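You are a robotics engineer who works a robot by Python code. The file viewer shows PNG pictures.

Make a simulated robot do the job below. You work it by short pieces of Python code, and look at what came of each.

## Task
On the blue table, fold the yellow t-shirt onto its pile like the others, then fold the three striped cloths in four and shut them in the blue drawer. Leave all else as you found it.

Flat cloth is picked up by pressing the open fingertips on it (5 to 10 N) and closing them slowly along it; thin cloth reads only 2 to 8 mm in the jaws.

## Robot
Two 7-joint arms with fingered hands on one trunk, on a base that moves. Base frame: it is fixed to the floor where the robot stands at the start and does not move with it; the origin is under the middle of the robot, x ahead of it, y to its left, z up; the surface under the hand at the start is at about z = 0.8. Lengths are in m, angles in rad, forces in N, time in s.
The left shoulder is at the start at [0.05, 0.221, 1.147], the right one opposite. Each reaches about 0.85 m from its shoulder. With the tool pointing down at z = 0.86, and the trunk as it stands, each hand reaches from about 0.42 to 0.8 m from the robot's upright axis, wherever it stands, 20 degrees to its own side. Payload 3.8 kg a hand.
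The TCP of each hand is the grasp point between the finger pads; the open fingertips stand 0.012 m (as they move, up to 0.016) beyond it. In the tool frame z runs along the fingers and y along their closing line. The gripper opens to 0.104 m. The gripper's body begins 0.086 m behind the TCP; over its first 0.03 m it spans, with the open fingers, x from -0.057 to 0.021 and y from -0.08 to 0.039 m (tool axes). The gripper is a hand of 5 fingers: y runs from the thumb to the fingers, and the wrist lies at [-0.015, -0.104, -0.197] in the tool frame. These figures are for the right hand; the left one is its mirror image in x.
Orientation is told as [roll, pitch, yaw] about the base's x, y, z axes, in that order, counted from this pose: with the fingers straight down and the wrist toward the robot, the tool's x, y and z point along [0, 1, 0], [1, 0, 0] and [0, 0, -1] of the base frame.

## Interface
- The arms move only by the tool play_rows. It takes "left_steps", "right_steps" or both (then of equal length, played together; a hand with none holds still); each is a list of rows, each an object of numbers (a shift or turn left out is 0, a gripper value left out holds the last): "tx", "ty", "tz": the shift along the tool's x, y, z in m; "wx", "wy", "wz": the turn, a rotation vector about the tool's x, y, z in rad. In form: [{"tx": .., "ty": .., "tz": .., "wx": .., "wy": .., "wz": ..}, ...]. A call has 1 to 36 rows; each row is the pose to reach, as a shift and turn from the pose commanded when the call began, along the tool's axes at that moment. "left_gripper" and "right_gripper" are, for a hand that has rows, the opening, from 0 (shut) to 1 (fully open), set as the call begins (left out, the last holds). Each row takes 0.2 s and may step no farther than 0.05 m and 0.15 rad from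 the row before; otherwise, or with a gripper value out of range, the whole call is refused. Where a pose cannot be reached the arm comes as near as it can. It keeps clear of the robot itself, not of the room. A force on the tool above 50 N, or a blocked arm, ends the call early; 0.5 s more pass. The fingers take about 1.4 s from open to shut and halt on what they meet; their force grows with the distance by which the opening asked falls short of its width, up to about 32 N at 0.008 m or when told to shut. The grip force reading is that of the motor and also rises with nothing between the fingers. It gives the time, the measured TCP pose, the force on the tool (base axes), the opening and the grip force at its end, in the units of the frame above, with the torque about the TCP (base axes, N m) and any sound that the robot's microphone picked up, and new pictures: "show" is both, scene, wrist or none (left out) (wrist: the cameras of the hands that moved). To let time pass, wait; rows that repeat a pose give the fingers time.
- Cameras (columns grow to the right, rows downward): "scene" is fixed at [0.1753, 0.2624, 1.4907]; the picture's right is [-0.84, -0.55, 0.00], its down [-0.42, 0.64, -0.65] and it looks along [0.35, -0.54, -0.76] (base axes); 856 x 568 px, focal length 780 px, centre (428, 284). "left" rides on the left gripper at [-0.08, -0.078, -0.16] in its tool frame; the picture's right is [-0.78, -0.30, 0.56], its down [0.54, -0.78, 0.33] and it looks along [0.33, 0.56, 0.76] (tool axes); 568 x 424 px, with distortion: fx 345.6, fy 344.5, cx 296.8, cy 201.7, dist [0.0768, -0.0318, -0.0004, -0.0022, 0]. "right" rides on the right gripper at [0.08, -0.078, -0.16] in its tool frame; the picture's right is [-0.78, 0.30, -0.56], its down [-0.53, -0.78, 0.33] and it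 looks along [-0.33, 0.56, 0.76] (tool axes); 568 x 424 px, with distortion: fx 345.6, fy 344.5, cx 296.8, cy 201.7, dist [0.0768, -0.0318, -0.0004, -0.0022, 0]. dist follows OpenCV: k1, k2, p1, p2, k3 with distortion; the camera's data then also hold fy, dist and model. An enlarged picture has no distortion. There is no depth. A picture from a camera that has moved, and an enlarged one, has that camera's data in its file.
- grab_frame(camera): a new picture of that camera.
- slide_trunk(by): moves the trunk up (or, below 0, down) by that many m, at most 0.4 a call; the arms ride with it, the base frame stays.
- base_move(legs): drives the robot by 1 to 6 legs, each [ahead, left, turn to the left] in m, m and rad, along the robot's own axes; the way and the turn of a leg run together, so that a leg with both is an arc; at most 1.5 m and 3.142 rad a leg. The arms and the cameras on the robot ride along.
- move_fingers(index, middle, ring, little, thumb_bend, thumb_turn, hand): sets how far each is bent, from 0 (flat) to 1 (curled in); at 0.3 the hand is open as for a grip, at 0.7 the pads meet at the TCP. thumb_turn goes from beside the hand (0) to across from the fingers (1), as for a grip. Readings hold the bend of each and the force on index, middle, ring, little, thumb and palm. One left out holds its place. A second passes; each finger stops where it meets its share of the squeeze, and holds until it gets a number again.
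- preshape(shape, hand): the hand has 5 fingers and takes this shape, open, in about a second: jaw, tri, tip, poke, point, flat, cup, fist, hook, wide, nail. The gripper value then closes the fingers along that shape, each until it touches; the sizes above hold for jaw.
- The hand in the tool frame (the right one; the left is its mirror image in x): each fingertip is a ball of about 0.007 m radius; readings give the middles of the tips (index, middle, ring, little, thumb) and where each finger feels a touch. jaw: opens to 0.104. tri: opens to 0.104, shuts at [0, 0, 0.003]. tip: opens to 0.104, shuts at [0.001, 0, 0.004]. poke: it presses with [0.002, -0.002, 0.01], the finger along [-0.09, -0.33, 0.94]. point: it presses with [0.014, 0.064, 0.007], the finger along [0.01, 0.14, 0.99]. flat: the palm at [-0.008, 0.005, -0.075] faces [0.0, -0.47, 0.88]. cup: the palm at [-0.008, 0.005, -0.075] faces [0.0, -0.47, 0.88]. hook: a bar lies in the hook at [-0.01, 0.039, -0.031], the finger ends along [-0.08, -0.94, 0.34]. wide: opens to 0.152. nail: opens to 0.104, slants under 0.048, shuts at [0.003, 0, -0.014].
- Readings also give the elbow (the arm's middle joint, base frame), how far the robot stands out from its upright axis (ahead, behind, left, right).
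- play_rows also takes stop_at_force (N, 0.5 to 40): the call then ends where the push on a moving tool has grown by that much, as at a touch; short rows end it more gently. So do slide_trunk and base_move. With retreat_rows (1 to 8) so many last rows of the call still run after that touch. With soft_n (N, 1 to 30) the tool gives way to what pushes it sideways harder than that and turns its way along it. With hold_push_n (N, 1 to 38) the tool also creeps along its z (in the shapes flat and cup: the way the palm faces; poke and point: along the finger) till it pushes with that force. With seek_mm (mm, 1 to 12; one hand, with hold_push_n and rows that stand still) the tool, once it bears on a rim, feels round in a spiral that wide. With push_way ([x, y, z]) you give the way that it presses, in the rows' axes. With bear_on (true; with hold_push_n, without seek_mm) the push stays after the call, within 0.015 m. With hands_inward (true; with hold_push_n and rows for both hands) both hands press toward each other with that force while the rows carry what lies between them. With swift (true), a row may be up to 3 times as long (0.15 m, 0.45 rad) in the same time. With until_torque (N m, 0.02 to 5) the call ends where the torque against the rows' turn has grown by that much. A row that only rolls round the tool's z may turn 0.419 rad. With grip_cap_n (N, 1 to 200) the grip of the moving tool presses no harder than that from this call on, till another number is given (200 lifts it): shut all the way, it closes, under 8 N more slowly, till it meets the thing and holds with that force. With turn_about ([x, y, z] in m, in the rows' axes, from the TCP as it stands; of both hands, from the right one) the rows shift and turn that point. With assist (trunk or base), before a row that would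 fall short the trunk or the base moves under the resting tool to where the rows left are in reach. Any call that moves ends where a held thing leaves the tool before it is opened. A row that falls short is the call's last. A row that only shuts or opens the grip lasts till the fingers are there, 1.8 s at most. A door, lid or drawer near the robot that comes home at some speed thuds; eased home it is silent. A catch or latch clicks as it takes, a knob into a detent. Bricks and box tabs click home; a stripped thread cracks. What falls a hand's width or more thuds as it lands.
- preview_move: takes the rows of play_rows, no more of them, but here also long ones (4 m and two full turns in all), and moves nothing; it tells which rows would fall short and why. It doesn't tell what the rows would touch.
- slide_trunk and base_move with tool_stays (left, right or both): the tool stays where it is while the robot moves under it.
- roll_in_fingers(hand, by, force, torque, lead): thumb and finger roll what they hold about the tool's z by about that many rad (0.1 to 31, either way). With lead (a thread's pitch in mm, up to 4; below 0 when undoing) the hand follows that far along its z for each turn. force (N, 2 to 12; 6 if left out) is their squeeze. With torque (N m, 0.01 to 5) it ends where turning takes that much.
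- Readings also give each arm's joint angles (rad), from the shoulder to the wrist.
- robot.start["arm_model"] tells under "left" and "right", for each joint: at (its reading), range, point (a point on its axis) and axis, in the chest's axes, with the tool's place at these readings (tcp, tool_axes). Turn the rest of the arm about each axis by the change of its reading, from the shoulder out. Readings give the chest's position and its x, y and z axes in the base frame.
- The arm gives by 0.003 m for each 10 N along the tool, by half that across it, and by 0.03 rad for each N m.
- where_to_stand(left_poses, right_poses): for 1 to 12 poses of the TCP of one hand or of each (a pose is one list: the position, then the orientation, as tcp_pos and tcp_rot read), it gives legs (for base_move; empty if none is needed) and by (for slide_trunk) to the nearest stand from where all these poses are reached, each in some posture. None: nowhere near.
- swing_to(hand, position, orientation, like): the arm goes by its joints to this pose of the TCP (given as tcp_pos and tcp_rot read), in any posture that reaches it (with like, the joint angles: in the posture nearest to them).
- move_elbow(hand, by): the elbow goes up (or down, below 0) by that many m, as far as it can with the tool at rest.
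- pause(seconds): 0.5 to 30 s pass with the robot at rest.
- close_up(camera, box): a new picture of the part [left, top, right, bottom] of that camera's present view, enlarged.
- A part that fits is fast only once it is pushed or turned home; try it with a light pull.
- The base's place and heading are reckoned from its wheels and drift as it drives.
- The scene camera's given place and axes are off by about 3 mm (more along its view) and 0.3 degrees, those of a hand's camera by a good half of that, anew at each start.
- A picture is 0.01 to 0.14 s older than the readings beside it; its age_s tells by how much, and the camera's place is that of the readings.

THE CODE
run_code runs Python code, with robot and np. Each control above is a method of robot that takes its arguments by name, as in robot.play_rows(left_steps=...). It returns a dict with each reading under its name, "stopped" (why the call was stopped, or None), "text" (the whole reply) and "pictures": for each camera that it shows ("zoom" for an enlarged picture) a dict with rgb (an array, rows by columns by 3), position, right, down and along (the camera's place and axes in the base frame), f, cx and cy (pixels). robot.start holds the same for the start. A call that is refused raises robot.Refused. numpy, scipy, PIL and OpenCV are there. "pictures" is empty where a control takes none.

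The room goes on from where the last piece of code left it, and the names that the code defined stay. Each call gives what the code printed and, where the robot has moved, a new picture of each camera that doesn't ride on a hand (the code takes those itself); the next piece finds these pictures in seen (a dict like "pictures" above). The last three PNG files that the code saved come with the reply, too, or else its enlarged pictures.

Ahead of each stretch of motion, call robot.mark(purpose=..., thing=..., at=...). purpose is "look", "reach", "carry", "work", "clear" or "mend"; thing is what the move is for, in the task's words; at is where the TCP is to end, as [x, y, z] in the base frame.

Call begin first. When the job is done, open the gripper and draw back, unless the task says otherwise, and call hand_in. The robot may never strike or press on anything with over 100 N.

Request:
begin()

```text
The code runs in /workdir/runs/start0.
time: 0.0
left_tcp_pos: [0.4555, 0.0131, 0.9716]
left_tcp_rot: [-0.005, 0.003, 0.0]
left_wrist_force: [0.0, 0.0, 0.0]
left_ft_torque: [0.0, 0.0, 0.0]
left_gripper_width: 0.1037
left_gripper_force: 0.1
left_shape: jaw
left_bend: [0.3, 0.3, 0.3, 0.3, 0.3, 0.97]
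left_finger forces: [0.0, 0.0, 0.0, 0.1, 0.0, 0.1]
left_fingertips: [[-0.006, 0.0581, 0.0032], [0.0108, 0.0587, 0.0036], [0.0281, 0.06, -0.0001], [0.0425, 0.057, -0.0192], [0.0002, -0.059, 0.002]]
left_joint angles: [0.984, 0.283, -0.841, 2.114, 0.377, -2.007, 0.995]
left_elbow: [0.2767, 0.2809, 0.971]
right_tcp_pos: [0.4796, -0.3278, 0.966]
right_tcp_rot: [-0.002, 0.0, -0.003]
right_wrist_force: [0.0, 0.0, 0.0]
right_ft_torque: [0.0, 0.0, 0.0]
right_gripper_width: 0.1037
right_gripper_force: 0.0
right_shape: jaw
right_bend: [0.3, 0.3, 0.3, 0.3, 0.3, 0.97]
right_finger forces: [0.0, 0.0, 0.0, 0.0, 0.1, 0.0]
right_fingertips: [[0.0057, 0.0575, 0.0032], [-0.0112, 0.0591, 0.0041], [-0.0282, 0.059, -0.0002], [-0.0427, 0.0565, -0.0194], [-0.0003, -0.0592, 0.0023]]
right_joint angles: [0.593, 1.452, -0.356, 2.157, -2.0, 1.194, -2.459]
right_elbow: [0.0952, -0.51, 1.1188]
trunk travel left (down, up): [-0.225, 0.231]
robot x, y, heading: [-0.0001, 0.0058, -0.006]
stands out: [0.55, 0.32, 0.35, 0.58]
chest position: [0.0111, -0.0001, 1.1522]
chest axes: [[0.99, 0.0, -0.1411], [0.0, 1.0, 0.0001], [0.1411, -0.0001, 0.99]]
at 0 s; pictures: scene
```

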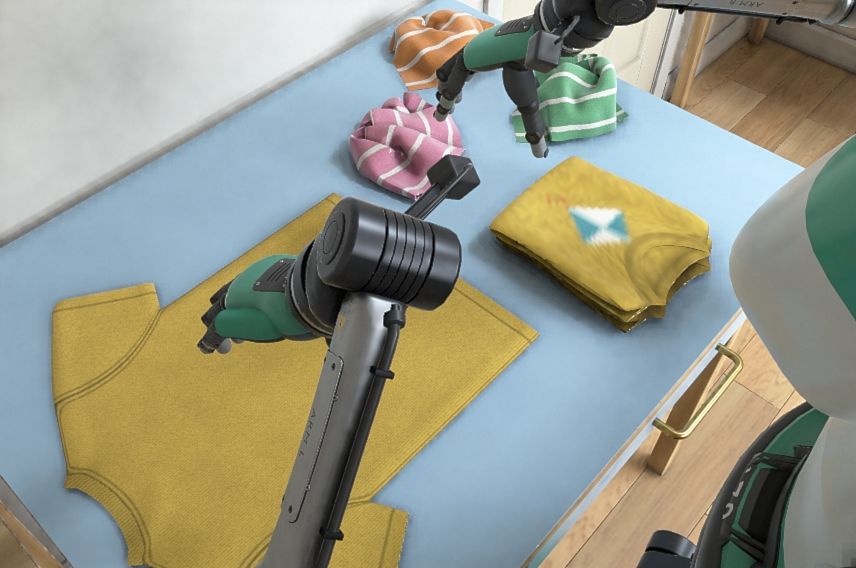

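```python
import numpy as np, cv2
from PIL import Image
print(robot.start.keys())
print(robot.start['arm_model'])
P={}
for c in ['scene','left','right']:
    r=robot.grab_frame(camera=c)
    p=r['pictures'][c]; P[c]=p
    print(c,{k:v for k,v in p.items() if k!='rgb'})
    Image.fromarray(p['rgb']).resize((p['rgb'].shape[1]*2,p['rgb'].shape[0]*2),Image.LANCZOS).save(f'{c}0.png')
print(r['text'])
```

```text
dict_keys(['stopped', 'text', 'time', 'left_tcp_pos', 'left_tcp_rot', 'left_wrist_force', 'left_ft_torque', 'left_gripper_width', 'left_gripper_force', 'left_shape', 'left_bend', 'left_finger forces', 'left_fingertips', 'left_joint angles', 'left_elbow', 'right_tcp_pos', 'right_tcp_rot', 'right_wrist_force', 'right_ft_torque', 'right_gripper_width', 'right_gripper_force', 'right_shape', 'right_bend', 'right_finger forces', 'right_fingertips', 'right_joint angles', 'right_elbow', 'trunk travel left (down, up)', 'robot x, y, heading', 'stands out', 'chest position', 'chest axes', 'pictures', 'arm_model'])
{'left': {'at': [0.98384, 0.28292, -0.8409, 2.11429, 0.37682, -2.00626, 0.99449], 'range': [[-1.15192, 2.96706], [-0.40143, 2.56563], [-2.56563, 2.56563], [0.03491, 2.51327], [-2.86234, 2.86234], [-2.00713, 2.00713], [-3.00197, 3.00197]], 'point': [[0.0397, 0.1522, 0.0002], [0.0397, 0.2212, 0.0002], [0.1098, 0.2457, -0.0464], [0.2893, 0.2815, -0.142], [0.3231, 0.1982, -0.0804], [0.3345, 0.0295, 0.065], [0.3733, 0.0292, 0.0261]], 'axis': [[0.0, -1.0, 0.0001], [0.5537, 0.0001, 0.8327], [-0.7996, -0.2791, 0.5317], [-0.2576, -0.6404, -0.7236], [-0.0507, 0.7568, -0.6517], [-0.5946, -0.5472, -0.5891], [-0.7061, 0.005, 0.7081]], 'slides': [False, False, False, False, False, False, False], 'tcp': [0.4651, 0.0133, -0.1159], 'tool_axes': [[0.0015, 1.0, -0.0055], [0.9905, -0.0007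, 0.1378], [0.1378, -0.0057, -0.9904]]}, 'right': {'at': [0.59271, 1.45229, -0.35587, 2.15775, -2.00085, 1.19415, -2.45847], 'range': [[-1.15192, 2.96706], [-0.40143, 2.56563], [-2.56563, 2.56563], [0.03491, 2.51327], [-2.86234, 2.86234], [-2.00713, 2.00713], [-3.00197, 3.00197]], 'point': [[0.0397, -0.152, 0.0002], [0.0397, -0.221, 0.0002], [0.0455, -0.308, -0.0083], [0.0877, -0.5098, -0.0213], [0.1862, -0.4722, 0.0065], [0.3583, -0.3419, 0.0626], [0.3973, -0.3421, 0.0238]], 'axis': [[0.0, -1.0, 0.0001], [-0.8293, 0.0, -0.5588], [0.066, -0.993, -0.0979], [-0.2311, -0.1107, 0.9666], [0.7716, 0.5843, 0.2514], [-0.4423, 0.7769, -0.4482], [0.709, -0.0032, -0.7052]], 'slides': [False, False, False, False, False, False, False], 'tcp': [0.4897, -0.3275, -0.1179], 'tool_axes': [[0.0037, 1.0, -0.0008], [0.9899, -0.0036, 0.1418], [0.1418, -0.0013, -0.9899]]}}
scene {'position': array([0.1753, 0.2624, 1.4907]), 'right': array([-0.8377, -0.5461,  0.    ]), 'down': array([-0.4167,  0.6391, -0.6465]), 'along': array([ 0.353 , -0.5415, -0.763 ]), 'f': 780.3, 'cx': 428.0, 'cy': 284.0, 'age_s': 0.05}
left {'position': array([ 0.378 , -0.0664,  1.1324]), 'right': array([-0.2977, -0.7789, -0.552 ]), 'down': array([-0.7779,  0.5331, -0.3328]), 'along': array([ 0.5534,  0.3303, -0.7646]), 'f': 345.6, 'cx': 296.8, 'cy': 201.7, 'fy': 344.5, 'dist': array([ 0.0768, -0.0318, -0.0004, -0.0022,  0.    ]), 'model': 'radial', 'age_s': 0.023}
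right {'position': array([ 0.4024, -0.2462,  1.1264]), 'right': array([ 0.2935, -0.7764,  0.5576]), 'down': array([-0.7778, -0.5331, -0.3329]), 'along': array([ 0.5559, -0.3361, -0.7604]), 'f': 345.6, 'cx': 296.8, 'cy': 201.7, 'fy': 344.5, 'dist': array([ 0.0768, -0.0318, -0.0004, -0.0022,  0.    ]), 'model': 'radial', 'age_s': 0.053}
taken
at 0 s; pictures: scene0.png, left0.png, right0.png
```

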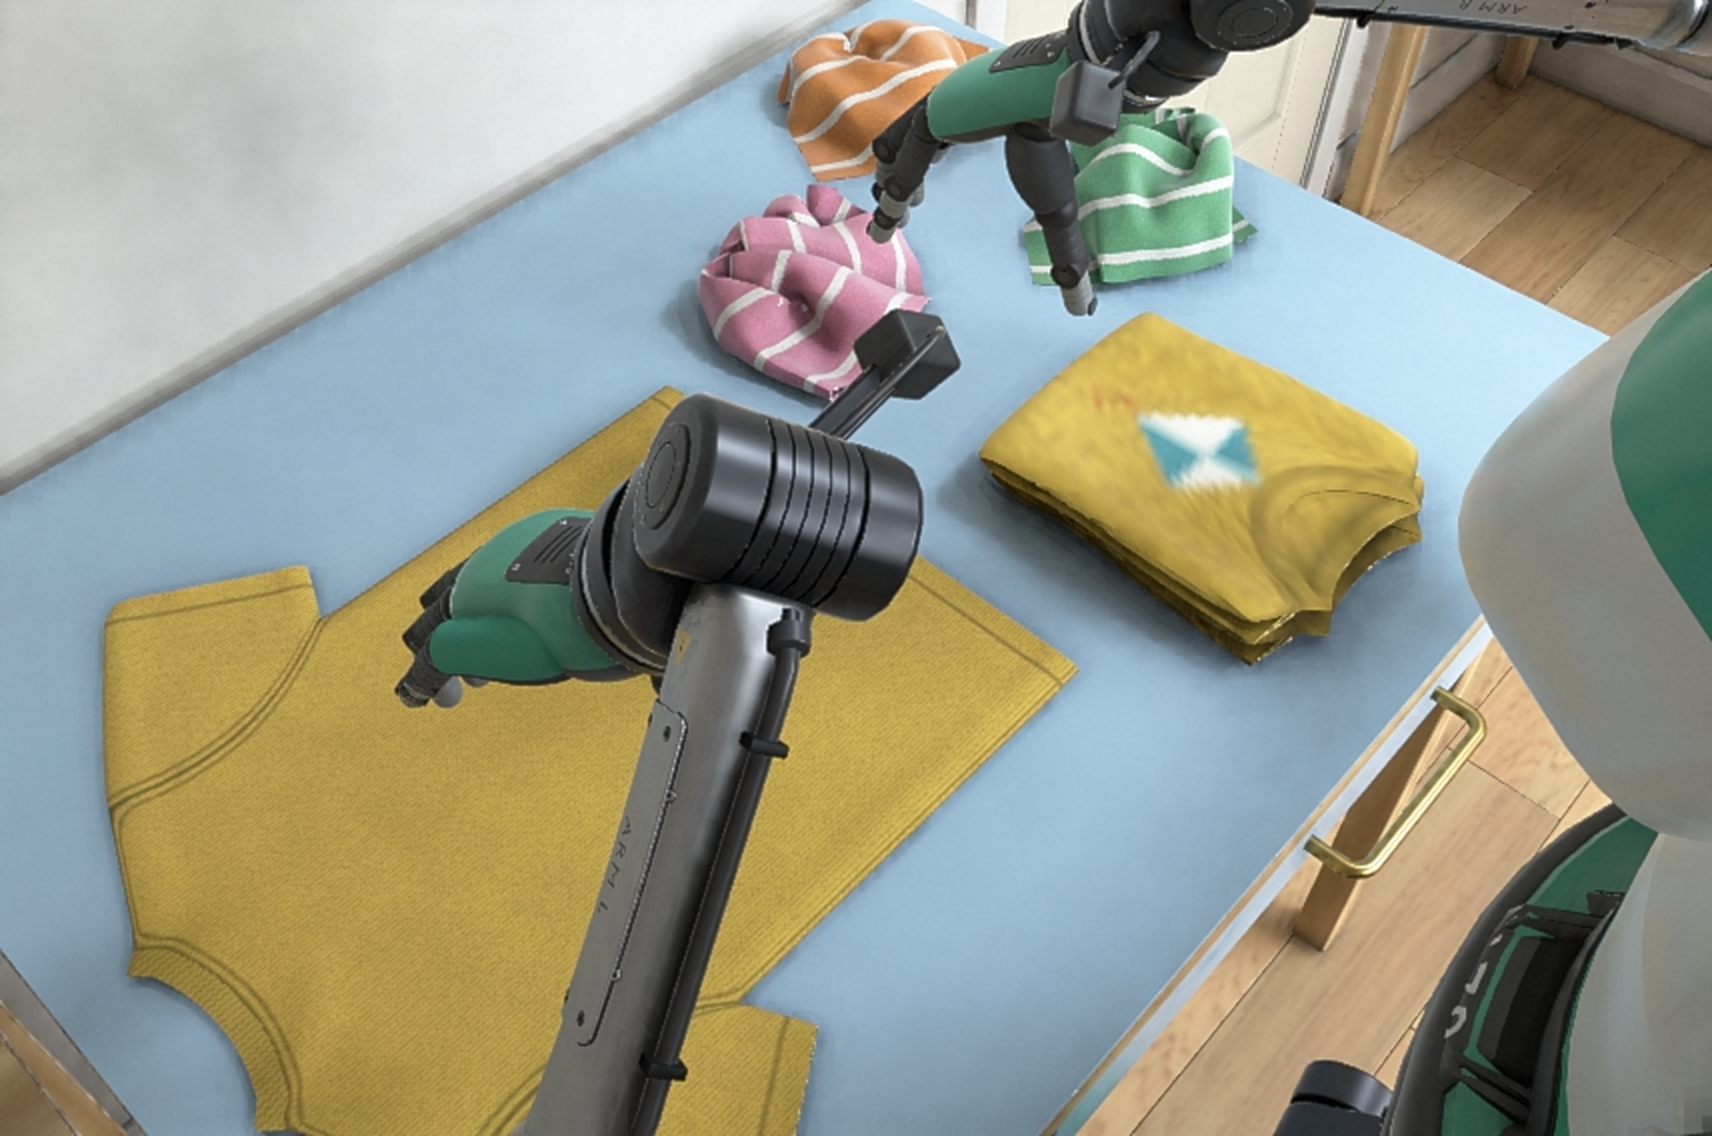

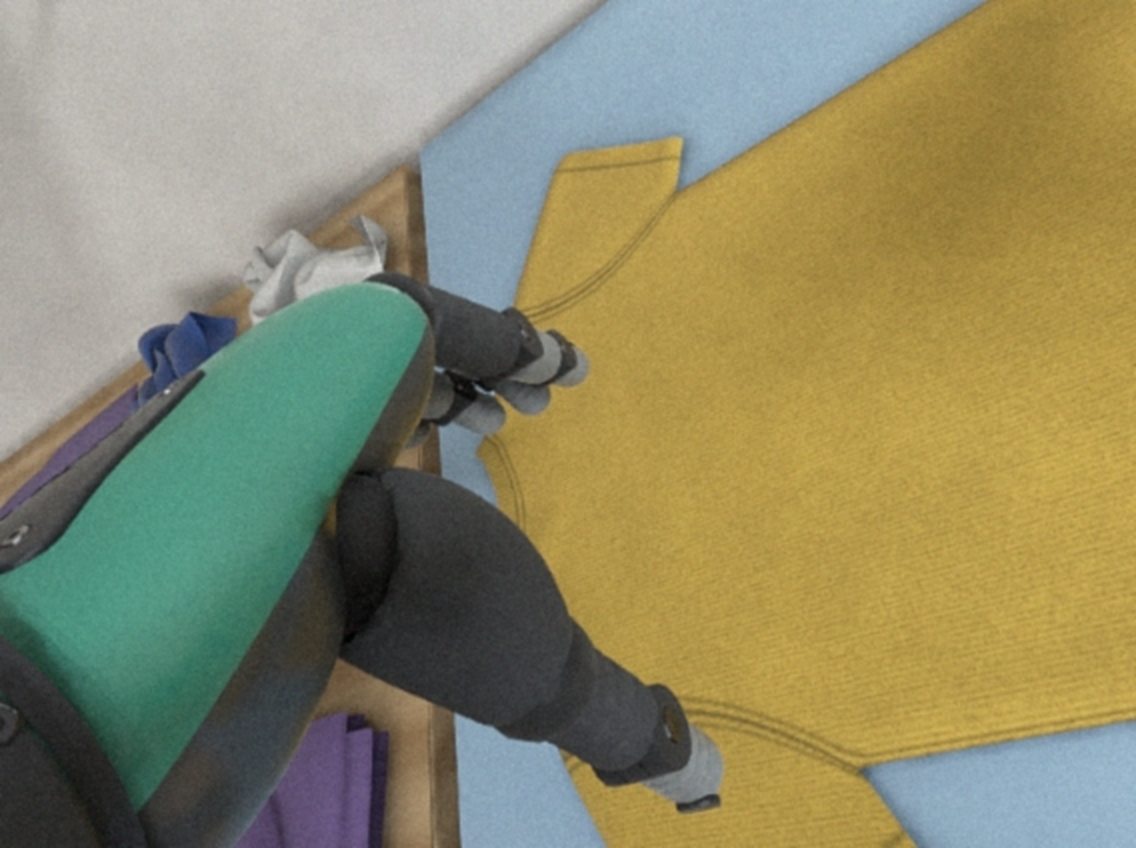

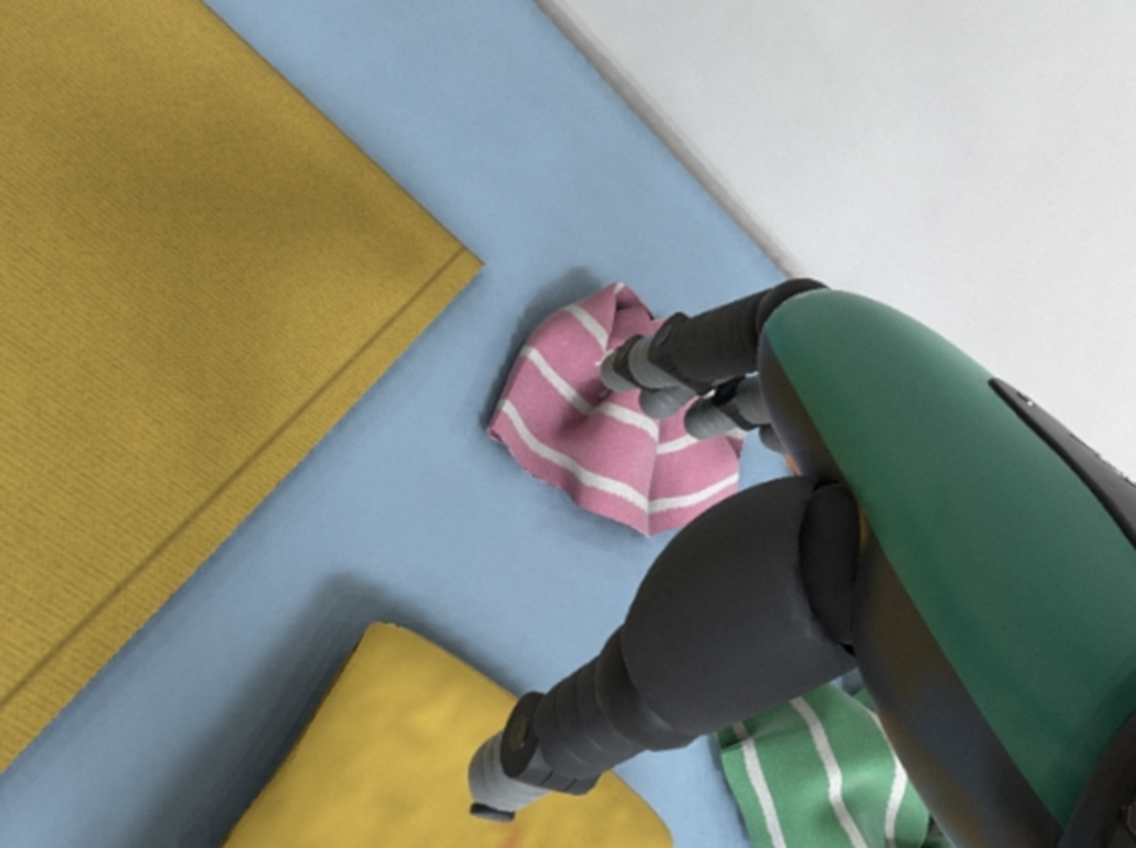

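```python
def ray(p,u,v):
    if 'dist' in p and p['dist'] is not None:
        K=np.array([[p['f'],0,p['cx']],[0,p.get('fy',p['f']),p['cy']],[0,0,1.]])
        x,y=cv2.undistortPoints(np.array([[[u,v]]],float),K,np.array(p['dist'],float))[0,0]
    else:
        x=(u-p['cx'])/p['f']; y=(v-p['cy'])/p.get('fy',p['f'])
    d=np.array(p['along'])+x*np.array(p['right'])+y*np.array(p['down'])
    return np.array(p['position']),d/np.linalg.norm(d)
def onz(p,u,v,z):
    o,d=ray(p,u,v); return o+d*(z-o[2])/d[2]
def proj(p,X):
    X=np.asarray(X,float); D=X-np.array(p['position'])
    zc=D@np.array(p['along']); x=(D@np.array(p['right']))/zc; y=(D@np.array(p['down']))/zc
    if 'dist' in p and p['dist'] is not None:
        k1,k2,p1,p2,k3=p['dist']; r2=x*x+y*y; r2c=np.minimum(r2,2.0)
        f=1+k1*r2c+k2*r2c**2+k3*r2c**3
        x,y=x*f+2*p1*x*y+p2*(r2+2*x*x), y*f+p1*(r2+2*y*y)+2*p2*x*y
    u=p['f']*x+p['cx']; v=p.get('fy',p['f'])*y+p['cy']
    u=np.where(zc>0.01,u,-1e4)
    return np.stack([u,v],-1)
def tri(obs):
    A=np.zeros((3,3));b=np.zeros(3);rs=[]
    for p,u,v in obs:
        o,d=ray(p,u,v);M=np.eye(3)-np.outer(d,d);A+=M;b+=M@o;rs.append((o,M))
    X=np.linalg.solve(A,b)
    return X,[float(np.linalg.norm(M@(X-o))) for o,M in rs]
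def top(p,z,xr=(0.15,0.9),yr=(-0.95,0.5),s=1000,grid=0.05,name=None,pts=None):
    # picture: up = +x, left = +y
    H=int(round((xr[1]-xr[0])*s));W=int(round((yr[1]-yr[0])*s))
    xs=xr[1]-(np.arange(H)+.5)/s; ys=yr[1]-(np.arange(W)+.5)/s
    X=np.stack(np.broadcast_arrays(xs[:,None],ys[None,:],z),-1)
    uv=proj(p,X).astype(np.float32)
    im=cv2.remap(np.ascontiguousarray(p['rgb']),uv[...,0],uv[...,1],cv2.INTER_CUBIC)
    if grid:
        ov=im.copy()
        for x in np.arange(np.ceil(xr[0]/grid-1e-9)*grid,xr[1],grid):
            r=int((xr[1]-x)*s); cv2.line(ov,(0,r),(W,r),(255,255,255),1)
        for y in np.arange(np.ceil(yr[0]/grid-1e-9)*grid,yr[1],grid):
            c=int((yr[1]-y)*s); cv2.line(ov,(c,0),(c,H),(255,255,255),1)
        im=cv2.addWeighted(im,0.72,ov,0.28,0)
        for x in np.arange(np.ceil(xr[0]/grid-1e-9)*grid,xr[1],grid):
            r=int((xr[1]-x)*s); cv2.putText(im,f'{x:.2f}',(2,r-2),0,0.42,(255,0,0),1,cv2.LINE_AA)
        for y in np.arange(np.ceil(yr[0]/grid-1e-9)*grid,yr[1],grid):
            c=int((yr[1]-y)*s); cv2.putText(im,f'{y:.2f}',(c-18,12),0,0.42,(255,0,0),1,cv2.LINE_AA)
    if pts is not None:
        for q in pts: cv2.circle(im,(int((yr[1]-q[1])*s),int((xr[1]-q[0])*s)),4,(255,0,0),-1)
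    if name: Image.fromarray(im).save(name)
    return im
S,L,R=P['scene'],P['left'],P['right']
print(tri([(S,667/2,386/2),(R,484/2,265/2)]))
print(tri([(S,307/2,566/2),(L,682/2,137/2)]))
print(tri([(S,112/2,604/2),(L,563/2,155/2)]))
print(tri([(S,321/2,618/2),(L,678/2,192/2)]))
print(tri([(S,742/2,1003/2),(L,863/2,768/2)]))
print(tri([(S,129/2,974/2),(L,476/2,452/2)]))
print('pile',tri([(S,980/2,455/2),(R,374/2,624/2)]))
top(S,0.8,name='t_s.png');top(L,0.8,name='t_l.png',yr=(-0.6,0.85));top(R,0.8,name='t_r.png')
```

```text
(array([ 0.68172773, -0.29128573,  0.79824349]), [0.00013915737795833636, 0.00013915737795847953])
(array([ 0.76061913, -0.05378038,  0.80087991]), [0.0011364340783233749, 0.001136434078323469])
(array([0.83363432, 0.02657952, 0.79880988]), [0.0018000395417007398, 0.0018000395417007427])
(array([ 0.72960023, -0.03291238,  0.79458743]), [0.002026938347767256, 0.002026938347767286])
(array([0.39130238, 0.02438243, 0.7994195 ]), [0.00258135581721398, 0.002581355817213883])
(array([0.64328439, 0.17321321, 0.80041411]), [0.0021708791490550306, 0.002170879149054995])
pile (array([ 0.46612621, -0.32040053,  0.8297791 ]), [0.0013785680963654817, 0.0013785680963653742])
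at 0 s; pictures: t_s.png, t_l.png, t_r.png
```

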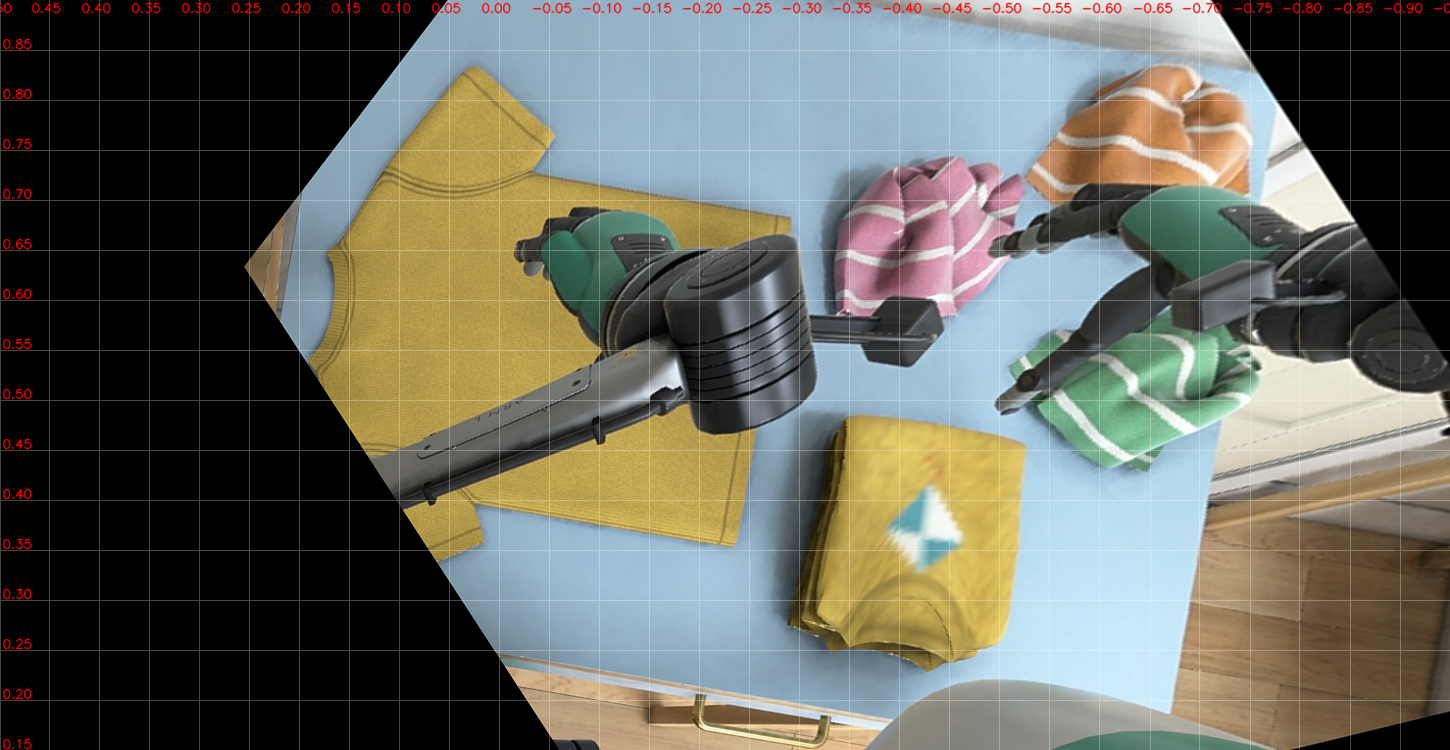

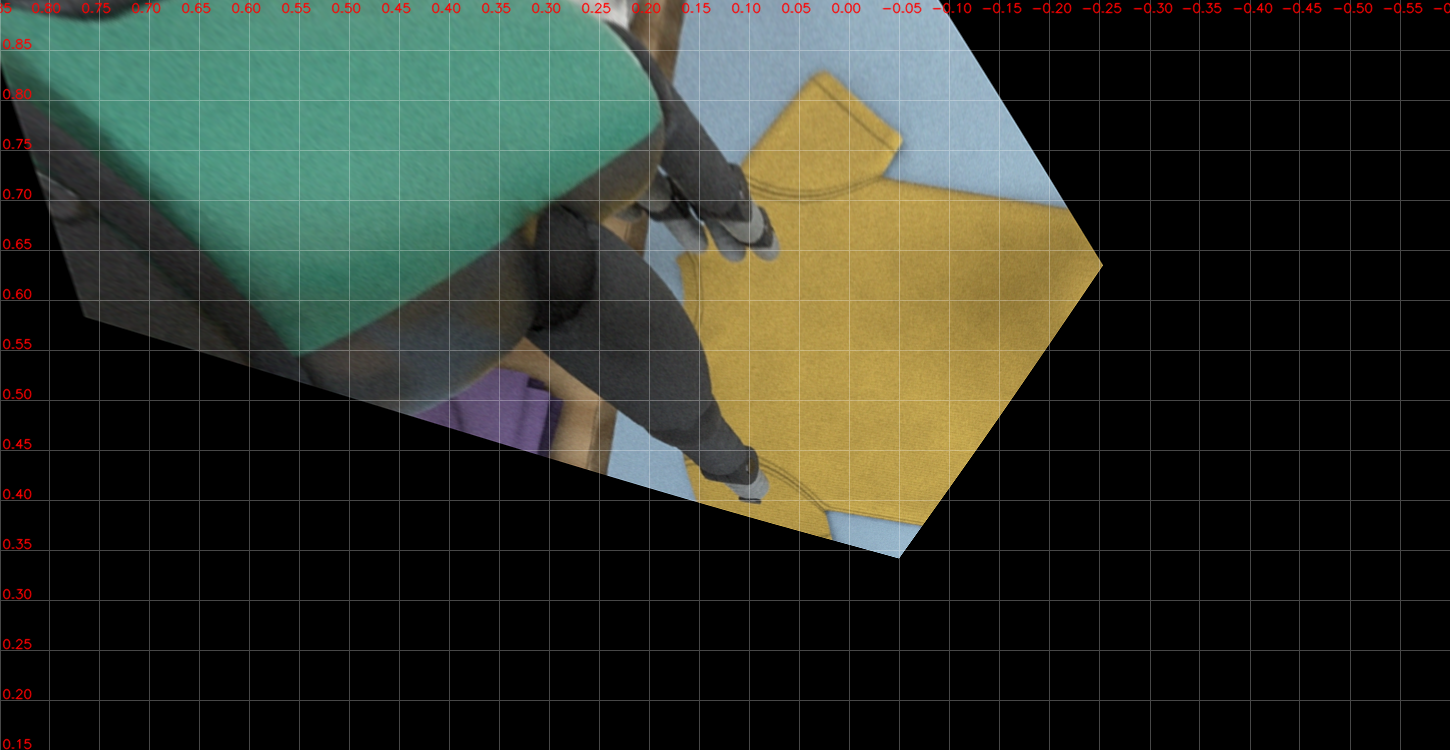

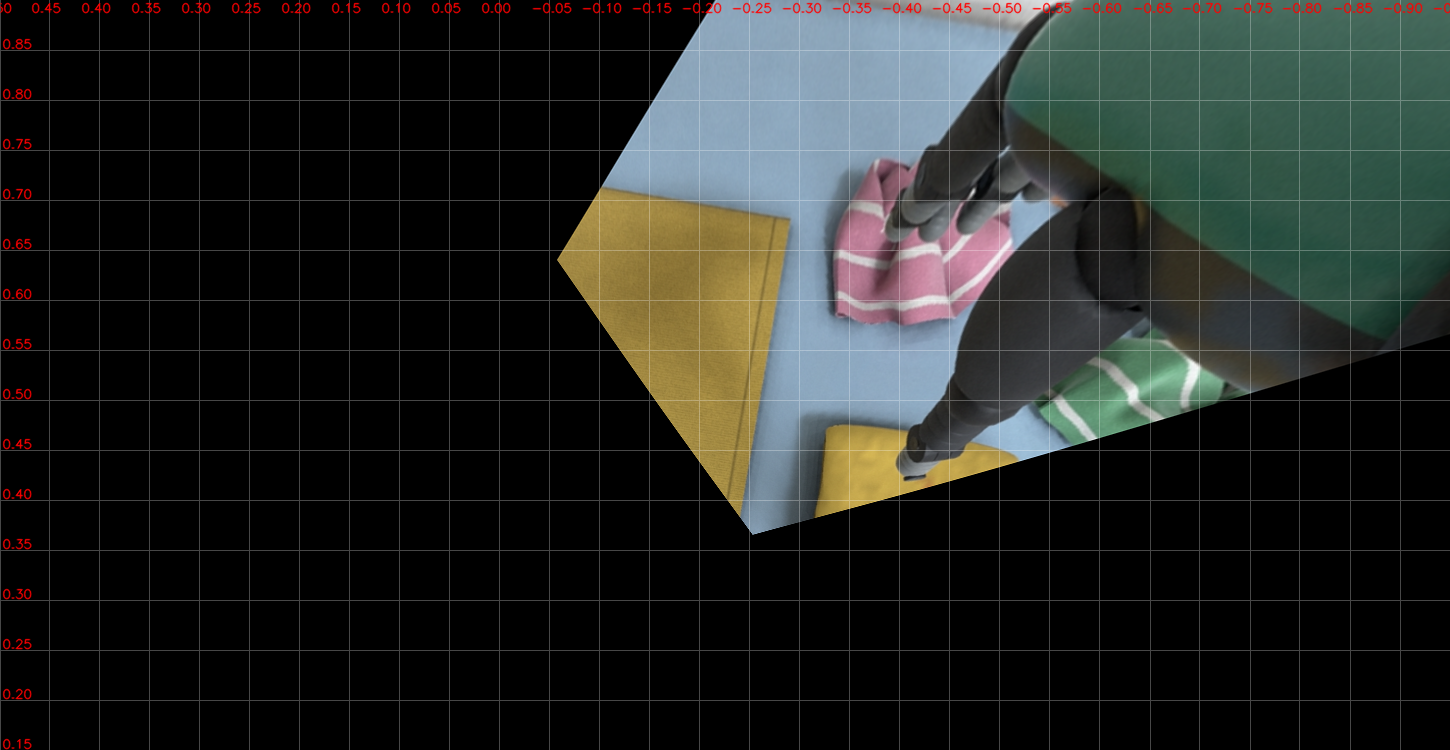

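```python
Z={}
for n,box in [('pile',[470,140,740,350]),('cl',[330,0,650,215]),('dr',[520,290,800,568])]:
    r=robot.close_up(camera='scene',box=box); Z[n]=r['pictures']['zoom']
    print(Z[n]['rgb'].shape,{k:v for k,v in Z[n].items() if k!='rgb'})
    Image.fromarray(Z[n]['rgb']).save(f'z_{n}.png')
```

```text
(568, 856, 3) {'position': array([0.1753, 0.2624, 1.4907]), 'right': array([-0.8377, -0.5461,  0.    ]), 'down': array([-0.4167,  0.6391, -0.6465]), 'along': array([ 0.353 , -0.5415, -0.763 ]), 'f': 2110.5, 'cx': -50.7, 'cy': 389.5, 'age_s': 0.05}
(568, 856, 3) {'position': array([0.1753, 0.2624, 1.4907]), 'right': array([-0.8377, -0.5461,  0.    ]), 'down': array([-0.4167,  0.6391, -0.6465]), 'along': array([ 0.353 , -0.5415, -0.763 ]), 'f': 2061.4, 'cx': 264.2, 'cy': 750.3, 'age_s': 0.05}
(568, 856, 3) {'position': array([0.1753, 0.2624, 1.4907]), 'right': array([-0.8377, -0.5461,  0.    ]), 'down': array([-0.4167,  0.6391, -0.6465]), 'along': array([ 0.353 , -0.5415, -0.763 ]), 'f': 1594.2, 'cx': -18.5, 'cy': -12.3, 'age_s': 0.05}
at 0 s; pictures: z_pile.png, z_cl.png, z_dr.png
```

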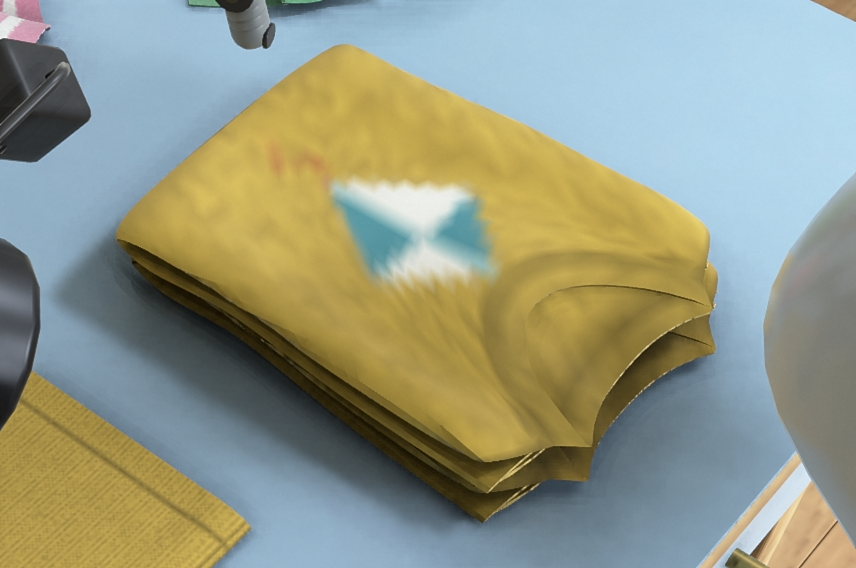

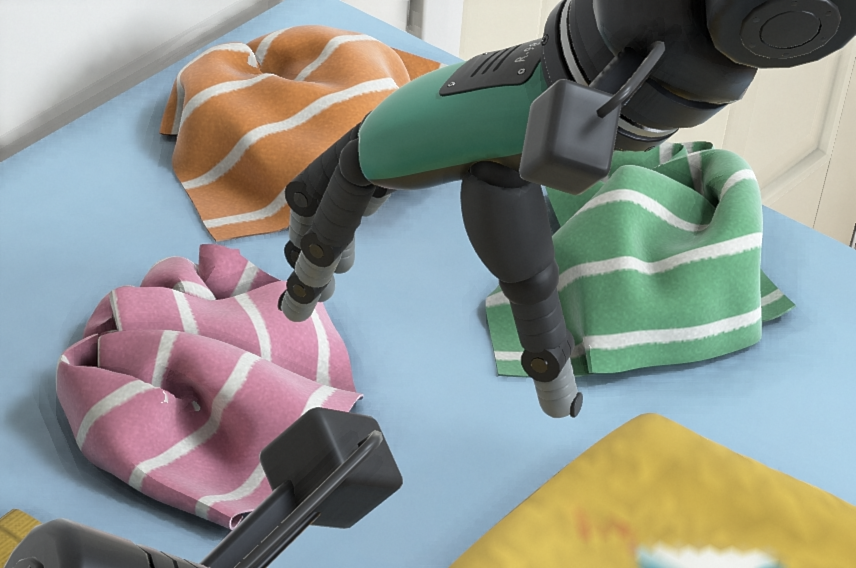

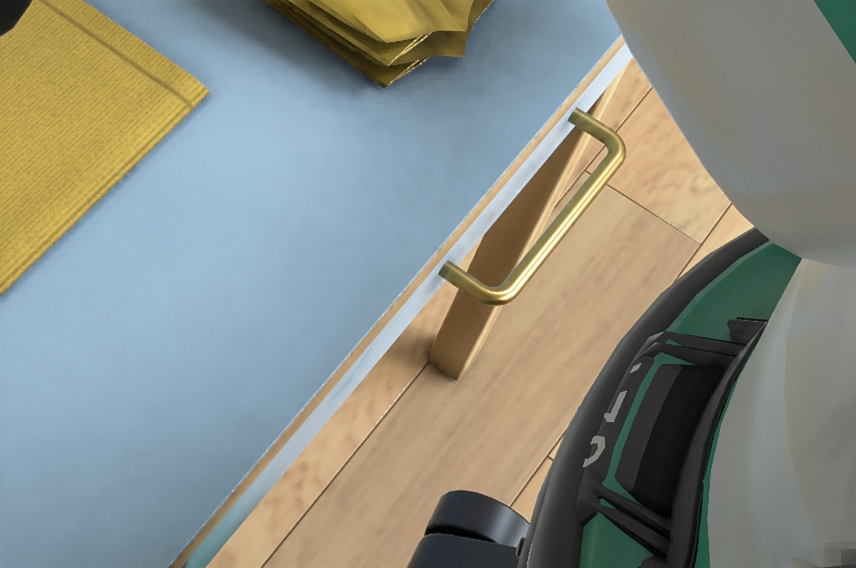

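```python
from scipy.spatial.transform import Rotation as Rot, Slerp
TH=np.radians(-9.55)
E1=np.array([np.cos(TH),np.sin(TH),0]);E2=np.array([-np.sin(TH),np.cos(TH),0]);EZ=np.array([0,0,1.])
MT=np.stack([E1,E2,EZ],1)
def W(a,b,z=0.8): return MT@np.array([a,b,z])
def T(X): return np.asarray(X)@MT
np.set_printoptions(precision=4,suppress=True,linewidth=160)
def topT(p,z,ar=(0.2,0.96),br=(-0.68,0.36),s=1300,grid=0.05,name=None,pts=None):
    H=int(round((ar[1]-ar[0])*s));Wd=int(round((br[1]-br[0])*s))
    xs=ar[1]-(np.arange(H)+.5)/s; ys=br[1]-(np.arange(Wd)+.5)/s
    X=np.stack(np.broadcast_arrays(xs[:,None],ys[None,:],z),-1)@MT.T
    uv=proj(p,X).astype(np.float32)
    im=cv2.remap(np.ascontiguousarray(p['rgb']),uv[...,0]-0.5,uv[...,1]-0.5,cv2.INTER_CUBIC)
    if grid:
        ov=im.copy()
        ga=np.arange(np.ceil(ar[0]/grid-1e-9)*grid,ar[1],grid);gb=np.arange(np.ceil(br[0]/grid-1e-9)*grid,br[1],grid)
        for x in ga: r=int((ar[1]-x)*s); cv2.line(ov,(0,r),(Wd,r),(255,255,255),1)
        for y in gb: c=int((br[1]-y)*s); cv2.line(ov,(c,0),(c,H),(255,255,255),1)
        im=cv2.addWeighted(im,0.7,ov,0.3,0)
        for x in ga: r=int((ar[1]-x)*s); cv2.putText(im,f'{x:.2f}',(2,r-2),0,0.45,(255,0,0),1,cv2.LINE_AA)
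        for y in gb: c=int((br[1]-y)*s); cv2.putText(im,f'{y:.2f}',(c-18,12),0,0.45,(255,0,0),1,cv2.LINE_AA)
    if pts is not None:
        for q in pts: cv2.circle(im,(int((br[1]-q[1])*s),int((ar[1]-q[0])*s)),4,(255,0,0),-1)
    if name: Image.fromarray(im).save(name)
    return im
for n,(u,v) in dict(hemfar=(667,386),hemnear=(1078,667),cuff1=(307,566),cuff2=(112,604),armpit=(321,618),armpitn=(742,1003),cuffn=(818,1024),sh=(110,808),neck=(129,974),neckn=(256,1130)).items():
    print(n,T(onz(S,u/2,v/2,0.802)))
zp=Z['pile']
for n,(u,v,z) in dict(fl=(116,238,0.828),fr=(345,43,0.83),nr=(710,232,0.828),nl=(480,461,0.828),neckl=(592,446,0.825),neckr=(711,306,0.825),nl_bot=(484,521,0.802),neckl_b=(588,481,0.805),neckr_b=(715,351,0.805)).items():
    print(n,T(onz(zp,u,v,z)))
topT(S,0.802,name='a.png'); topT(zp,0.826,ar=(0.25,0.6),br=(-0.5,-0.15),s=2400,name='b.png')
```

```text
hemfar [ 0.7176 -0.1717  0.802 ]
hemnear [ 0.3868 -0.1715  0.802 ]
cuff1 [0.7595 0.073  0.802 ]
cuff2 [0.8169 0.1644 0.802 ]
armpit [0.7212 0.09   0.802 ]
armpitn [0.3831 0.091  0.802 ]
cuffn [0.3499 0.0744 0.802 ]
sh [0.6963 0.2357 0.802 ]
neck [0.6072 0.2776 0.802 ]
neckn [0.499  0.2789 0.802 ]
fl [ 0.5149 -0.2386  0.828 ]
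fr [ 0.5165 -0.4108  0.83  ]
nr [ 0.3254 -0.4182  0.828 ]
nl [ 0.3282 -0.2414  0.828 ]
neckl [ 0.3001 -0.281   0.825 ]
neckr [ 0.3035 -0.3821  0.825 ]
nl_bot [ 0.3174 -0.237   0.802 ]
neckl_b [ 0.2966 -0.2809  0.805 ]
neckr_b [ 0.2941 -0.3798  0.805 ]
at 0 s; pictures: a.png, b.png
```

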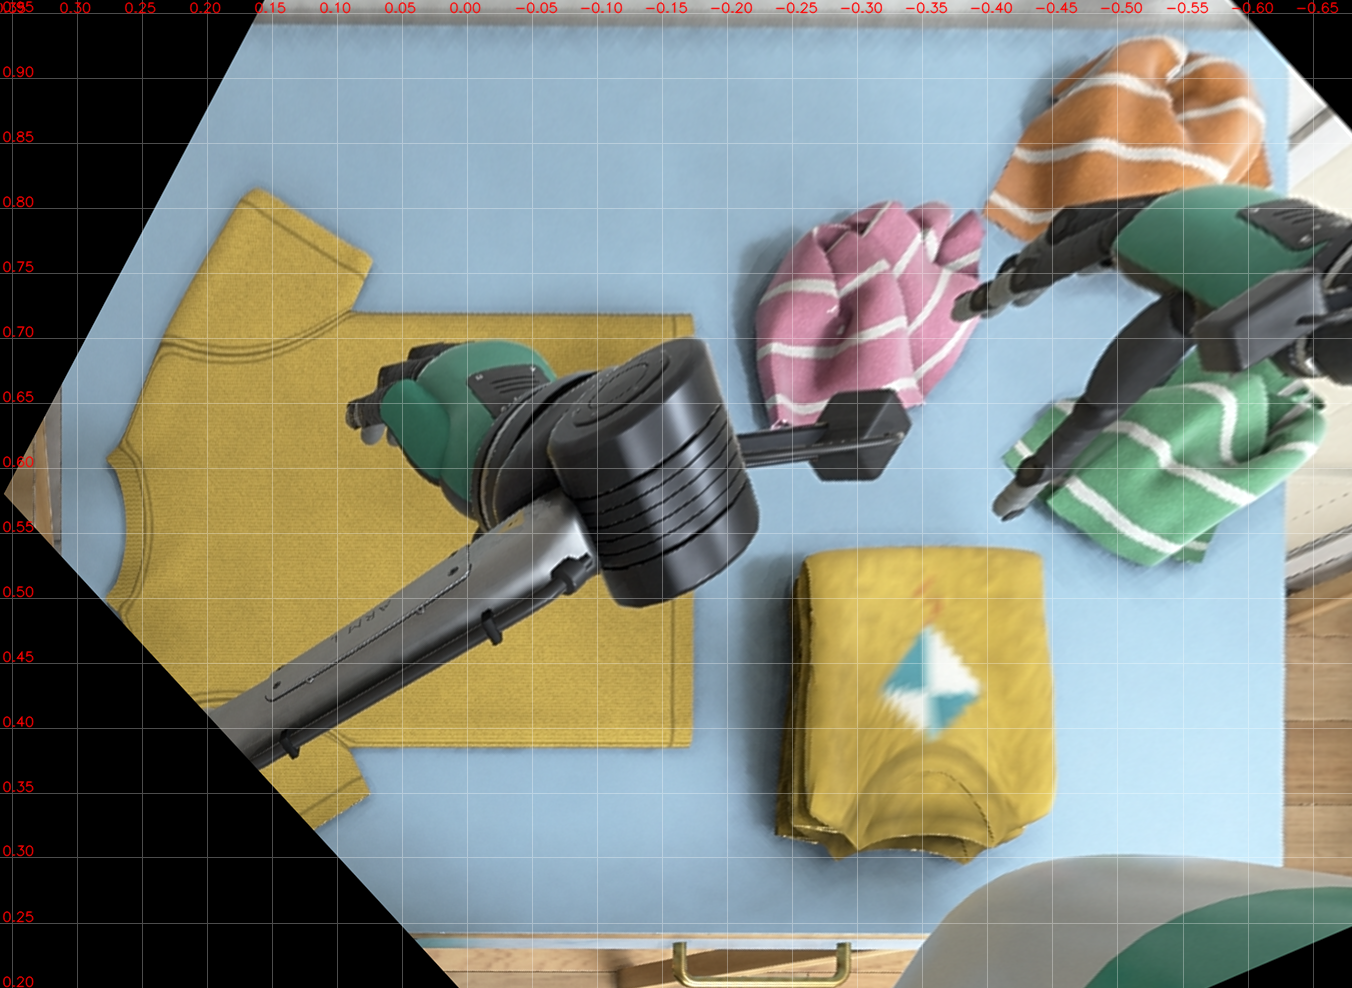

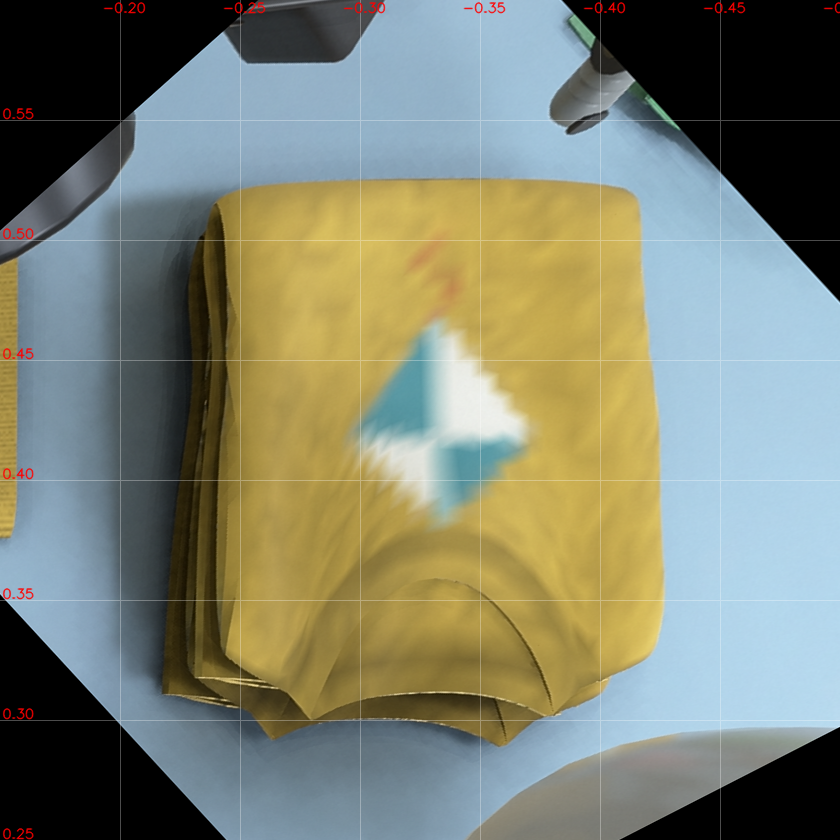

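```python
from scipy.optimize import least_squares
R0=np.array([[0,1,0],[1,0,0],[0,0,-1.]]).T
def rpy2R(rpy): return Rot.from_euler('xyz',rpy).as_matrix()@R0
def R2rpy(Rm): return Rot.from_matrix(Rm@R0.T).as_euler('xyz')
def Rz(d): return Rot.from_euler('z',d,degrees=True).as_matrix()
def Ry(d): return Rot.from_euler('y',d,degrees=True).as_matrix()
def Rx(d): return Rot.from_euler('x',d,degrees=True).as_matrix()
def ori(yaw=0,tilt=0,roll=0):
    # table axes; tilt>0: the tool points ahead (toward the finger side), thumb underneath
    return MT@Rz(yaw)@Ry(-tilt)@Rx(roll)@R0
ST=dict(robot.start)
CMD={h:(np.array(ST[h+'_tcp_pos']),rpy2R(ST[h+'_tcp_rot'])) for h in ('left','right')}
def upd(r):
    for k,v in r.items():
        if k not in('pictures','text'): ST[k]=v
    return r
def meas(h): return np.array(ST[h+'_tcp_pos']),rpy2R(ST[h+'_tcp_rot'])
AM=robot.start['arm_model']
def fk(h,q,chest=None,full=False):
    m=AM[h]; Rm=np.eye(3); t=np.zeros(3); pts=[]
    for i in range(7):
        ax=np.array(m['axis'][i]);ax=ax/np.linalg.norm(ax);p=np.array(m['point'][i])
        pts.append(Rm@p+t)
        Ri=Rot.from_rotvec(ax*(q[i]-m['at'][i])).as_matrix()
        t=t+Rm@(p-Ri@p); Rm=Rm@Ri
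    cp,ca=chest if chest is not None else (np.array(ST['chest position']),np.array(ST['chest axes']).T)
    pos=cp+ca@(Rm@np.array(m['tcp'])+t); Rt=ca@Rm@np.array(m['tool_axes']).T
    if full: return pos,Rt,[cp+ca@p for p in pts]
    return pos,Rt
for h in ('left','right'):
    p,Rm,pts=fk(h,ST[h+'_joint angles'],full=True); print(p,R2rpy(Rm),pts[3],pts[5])
def mkrow(h,p,Rm,base=None):
    p0,Rb=base if base is not None else CMD[h]
    t=Rb.T@(p-p0); w=Rot.from_matrix(Rb.T@Rm).as_rotvec()
    return dict(tx=float(t[0]),ty=float(t[1]),tz=float(t[2]),wx=float(w[0]),wy=float(w[1]),wz=float(w[2]))
def prev(L=None,R=None):
    kw={}
    if L: kw['left_steps']=[mkrow('left',p,Rm) for p,Rm in L]
    if R: kw['right_steps']=[mkrow('right',p,Rm) for p,Rm in R]
    r=robot.preview_move(**kw); print(r['text']); return r
r=prev(L=[(W(0.78,0.15,0.86),ori()),(W(0.78,0.15,0.815),ori()),(W(0.65,0.15,0.92),ori(0,15)),(W(0.51,0.15,0.83),ori(0,35))],
     R=[(W(0.69,-0.15,0.86),ori()),(W(0.69,-0.15,0.815),ori()),(W(0.645,-0.15,0.86),ori(0,15)),(W(0.59,-0.15,0.83),ori(0,35))])
print(r.keys())
```

```text
[0.4552 0.0134 0.9717] [-0.0052  0.0039  0.0001] [0.2775 0.2814 0.9709] [0.3515 0.0294 1.1693]
[ 0.4794 -0.3276  0.9663] [-0.0004 -0.0004 -0.0036] [ 0.095  -0.5099  1.1186] [ 0.3748 -0.3422  1.1636]
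left hand would fall short: row 1, 2, 3 (row 1: the arm is stretched; short by 0.051 m and 0.017 rad; another posture of the arm reaches the last pose; with assist the robot looks for a place from which the rows are in reach)
right hand would fall short: row 4 (row 4: joint 5 at its end (1 is at the shoulder); short by 0.052 m and 0.297 rad; another posture of the arm reaches the last pose; with assist the robot looks for a place from which the rows are in reach)
left fingertips at the last pose, as now bent (base frame): [[0.575, 0.049, 0.861], [0.579, 0.066, 0.861], [0.581, 0.083, 0.865], [0.57, 0.1, 0.879], [0.481, 0.071, 0.795]]
right fingertips at the last pose, as now bent (base frame): [[0.606, -0.248, 0.861], [0.605, -0.265, 0.861], [0.6, -0.281, 0.864], [0.585, -0.294, 0.879], [0.51, -0.238, 0.795]]
dict_keys(['stopped', 'text', 'left hand would fall short', 'right hand would fall short', 'left fingertips at the last pose, as now bent (base frame)', 'right fingertips at the last pose, as now bent (base frame)', 'pictures'])
at 0 s; pictures: scene
```

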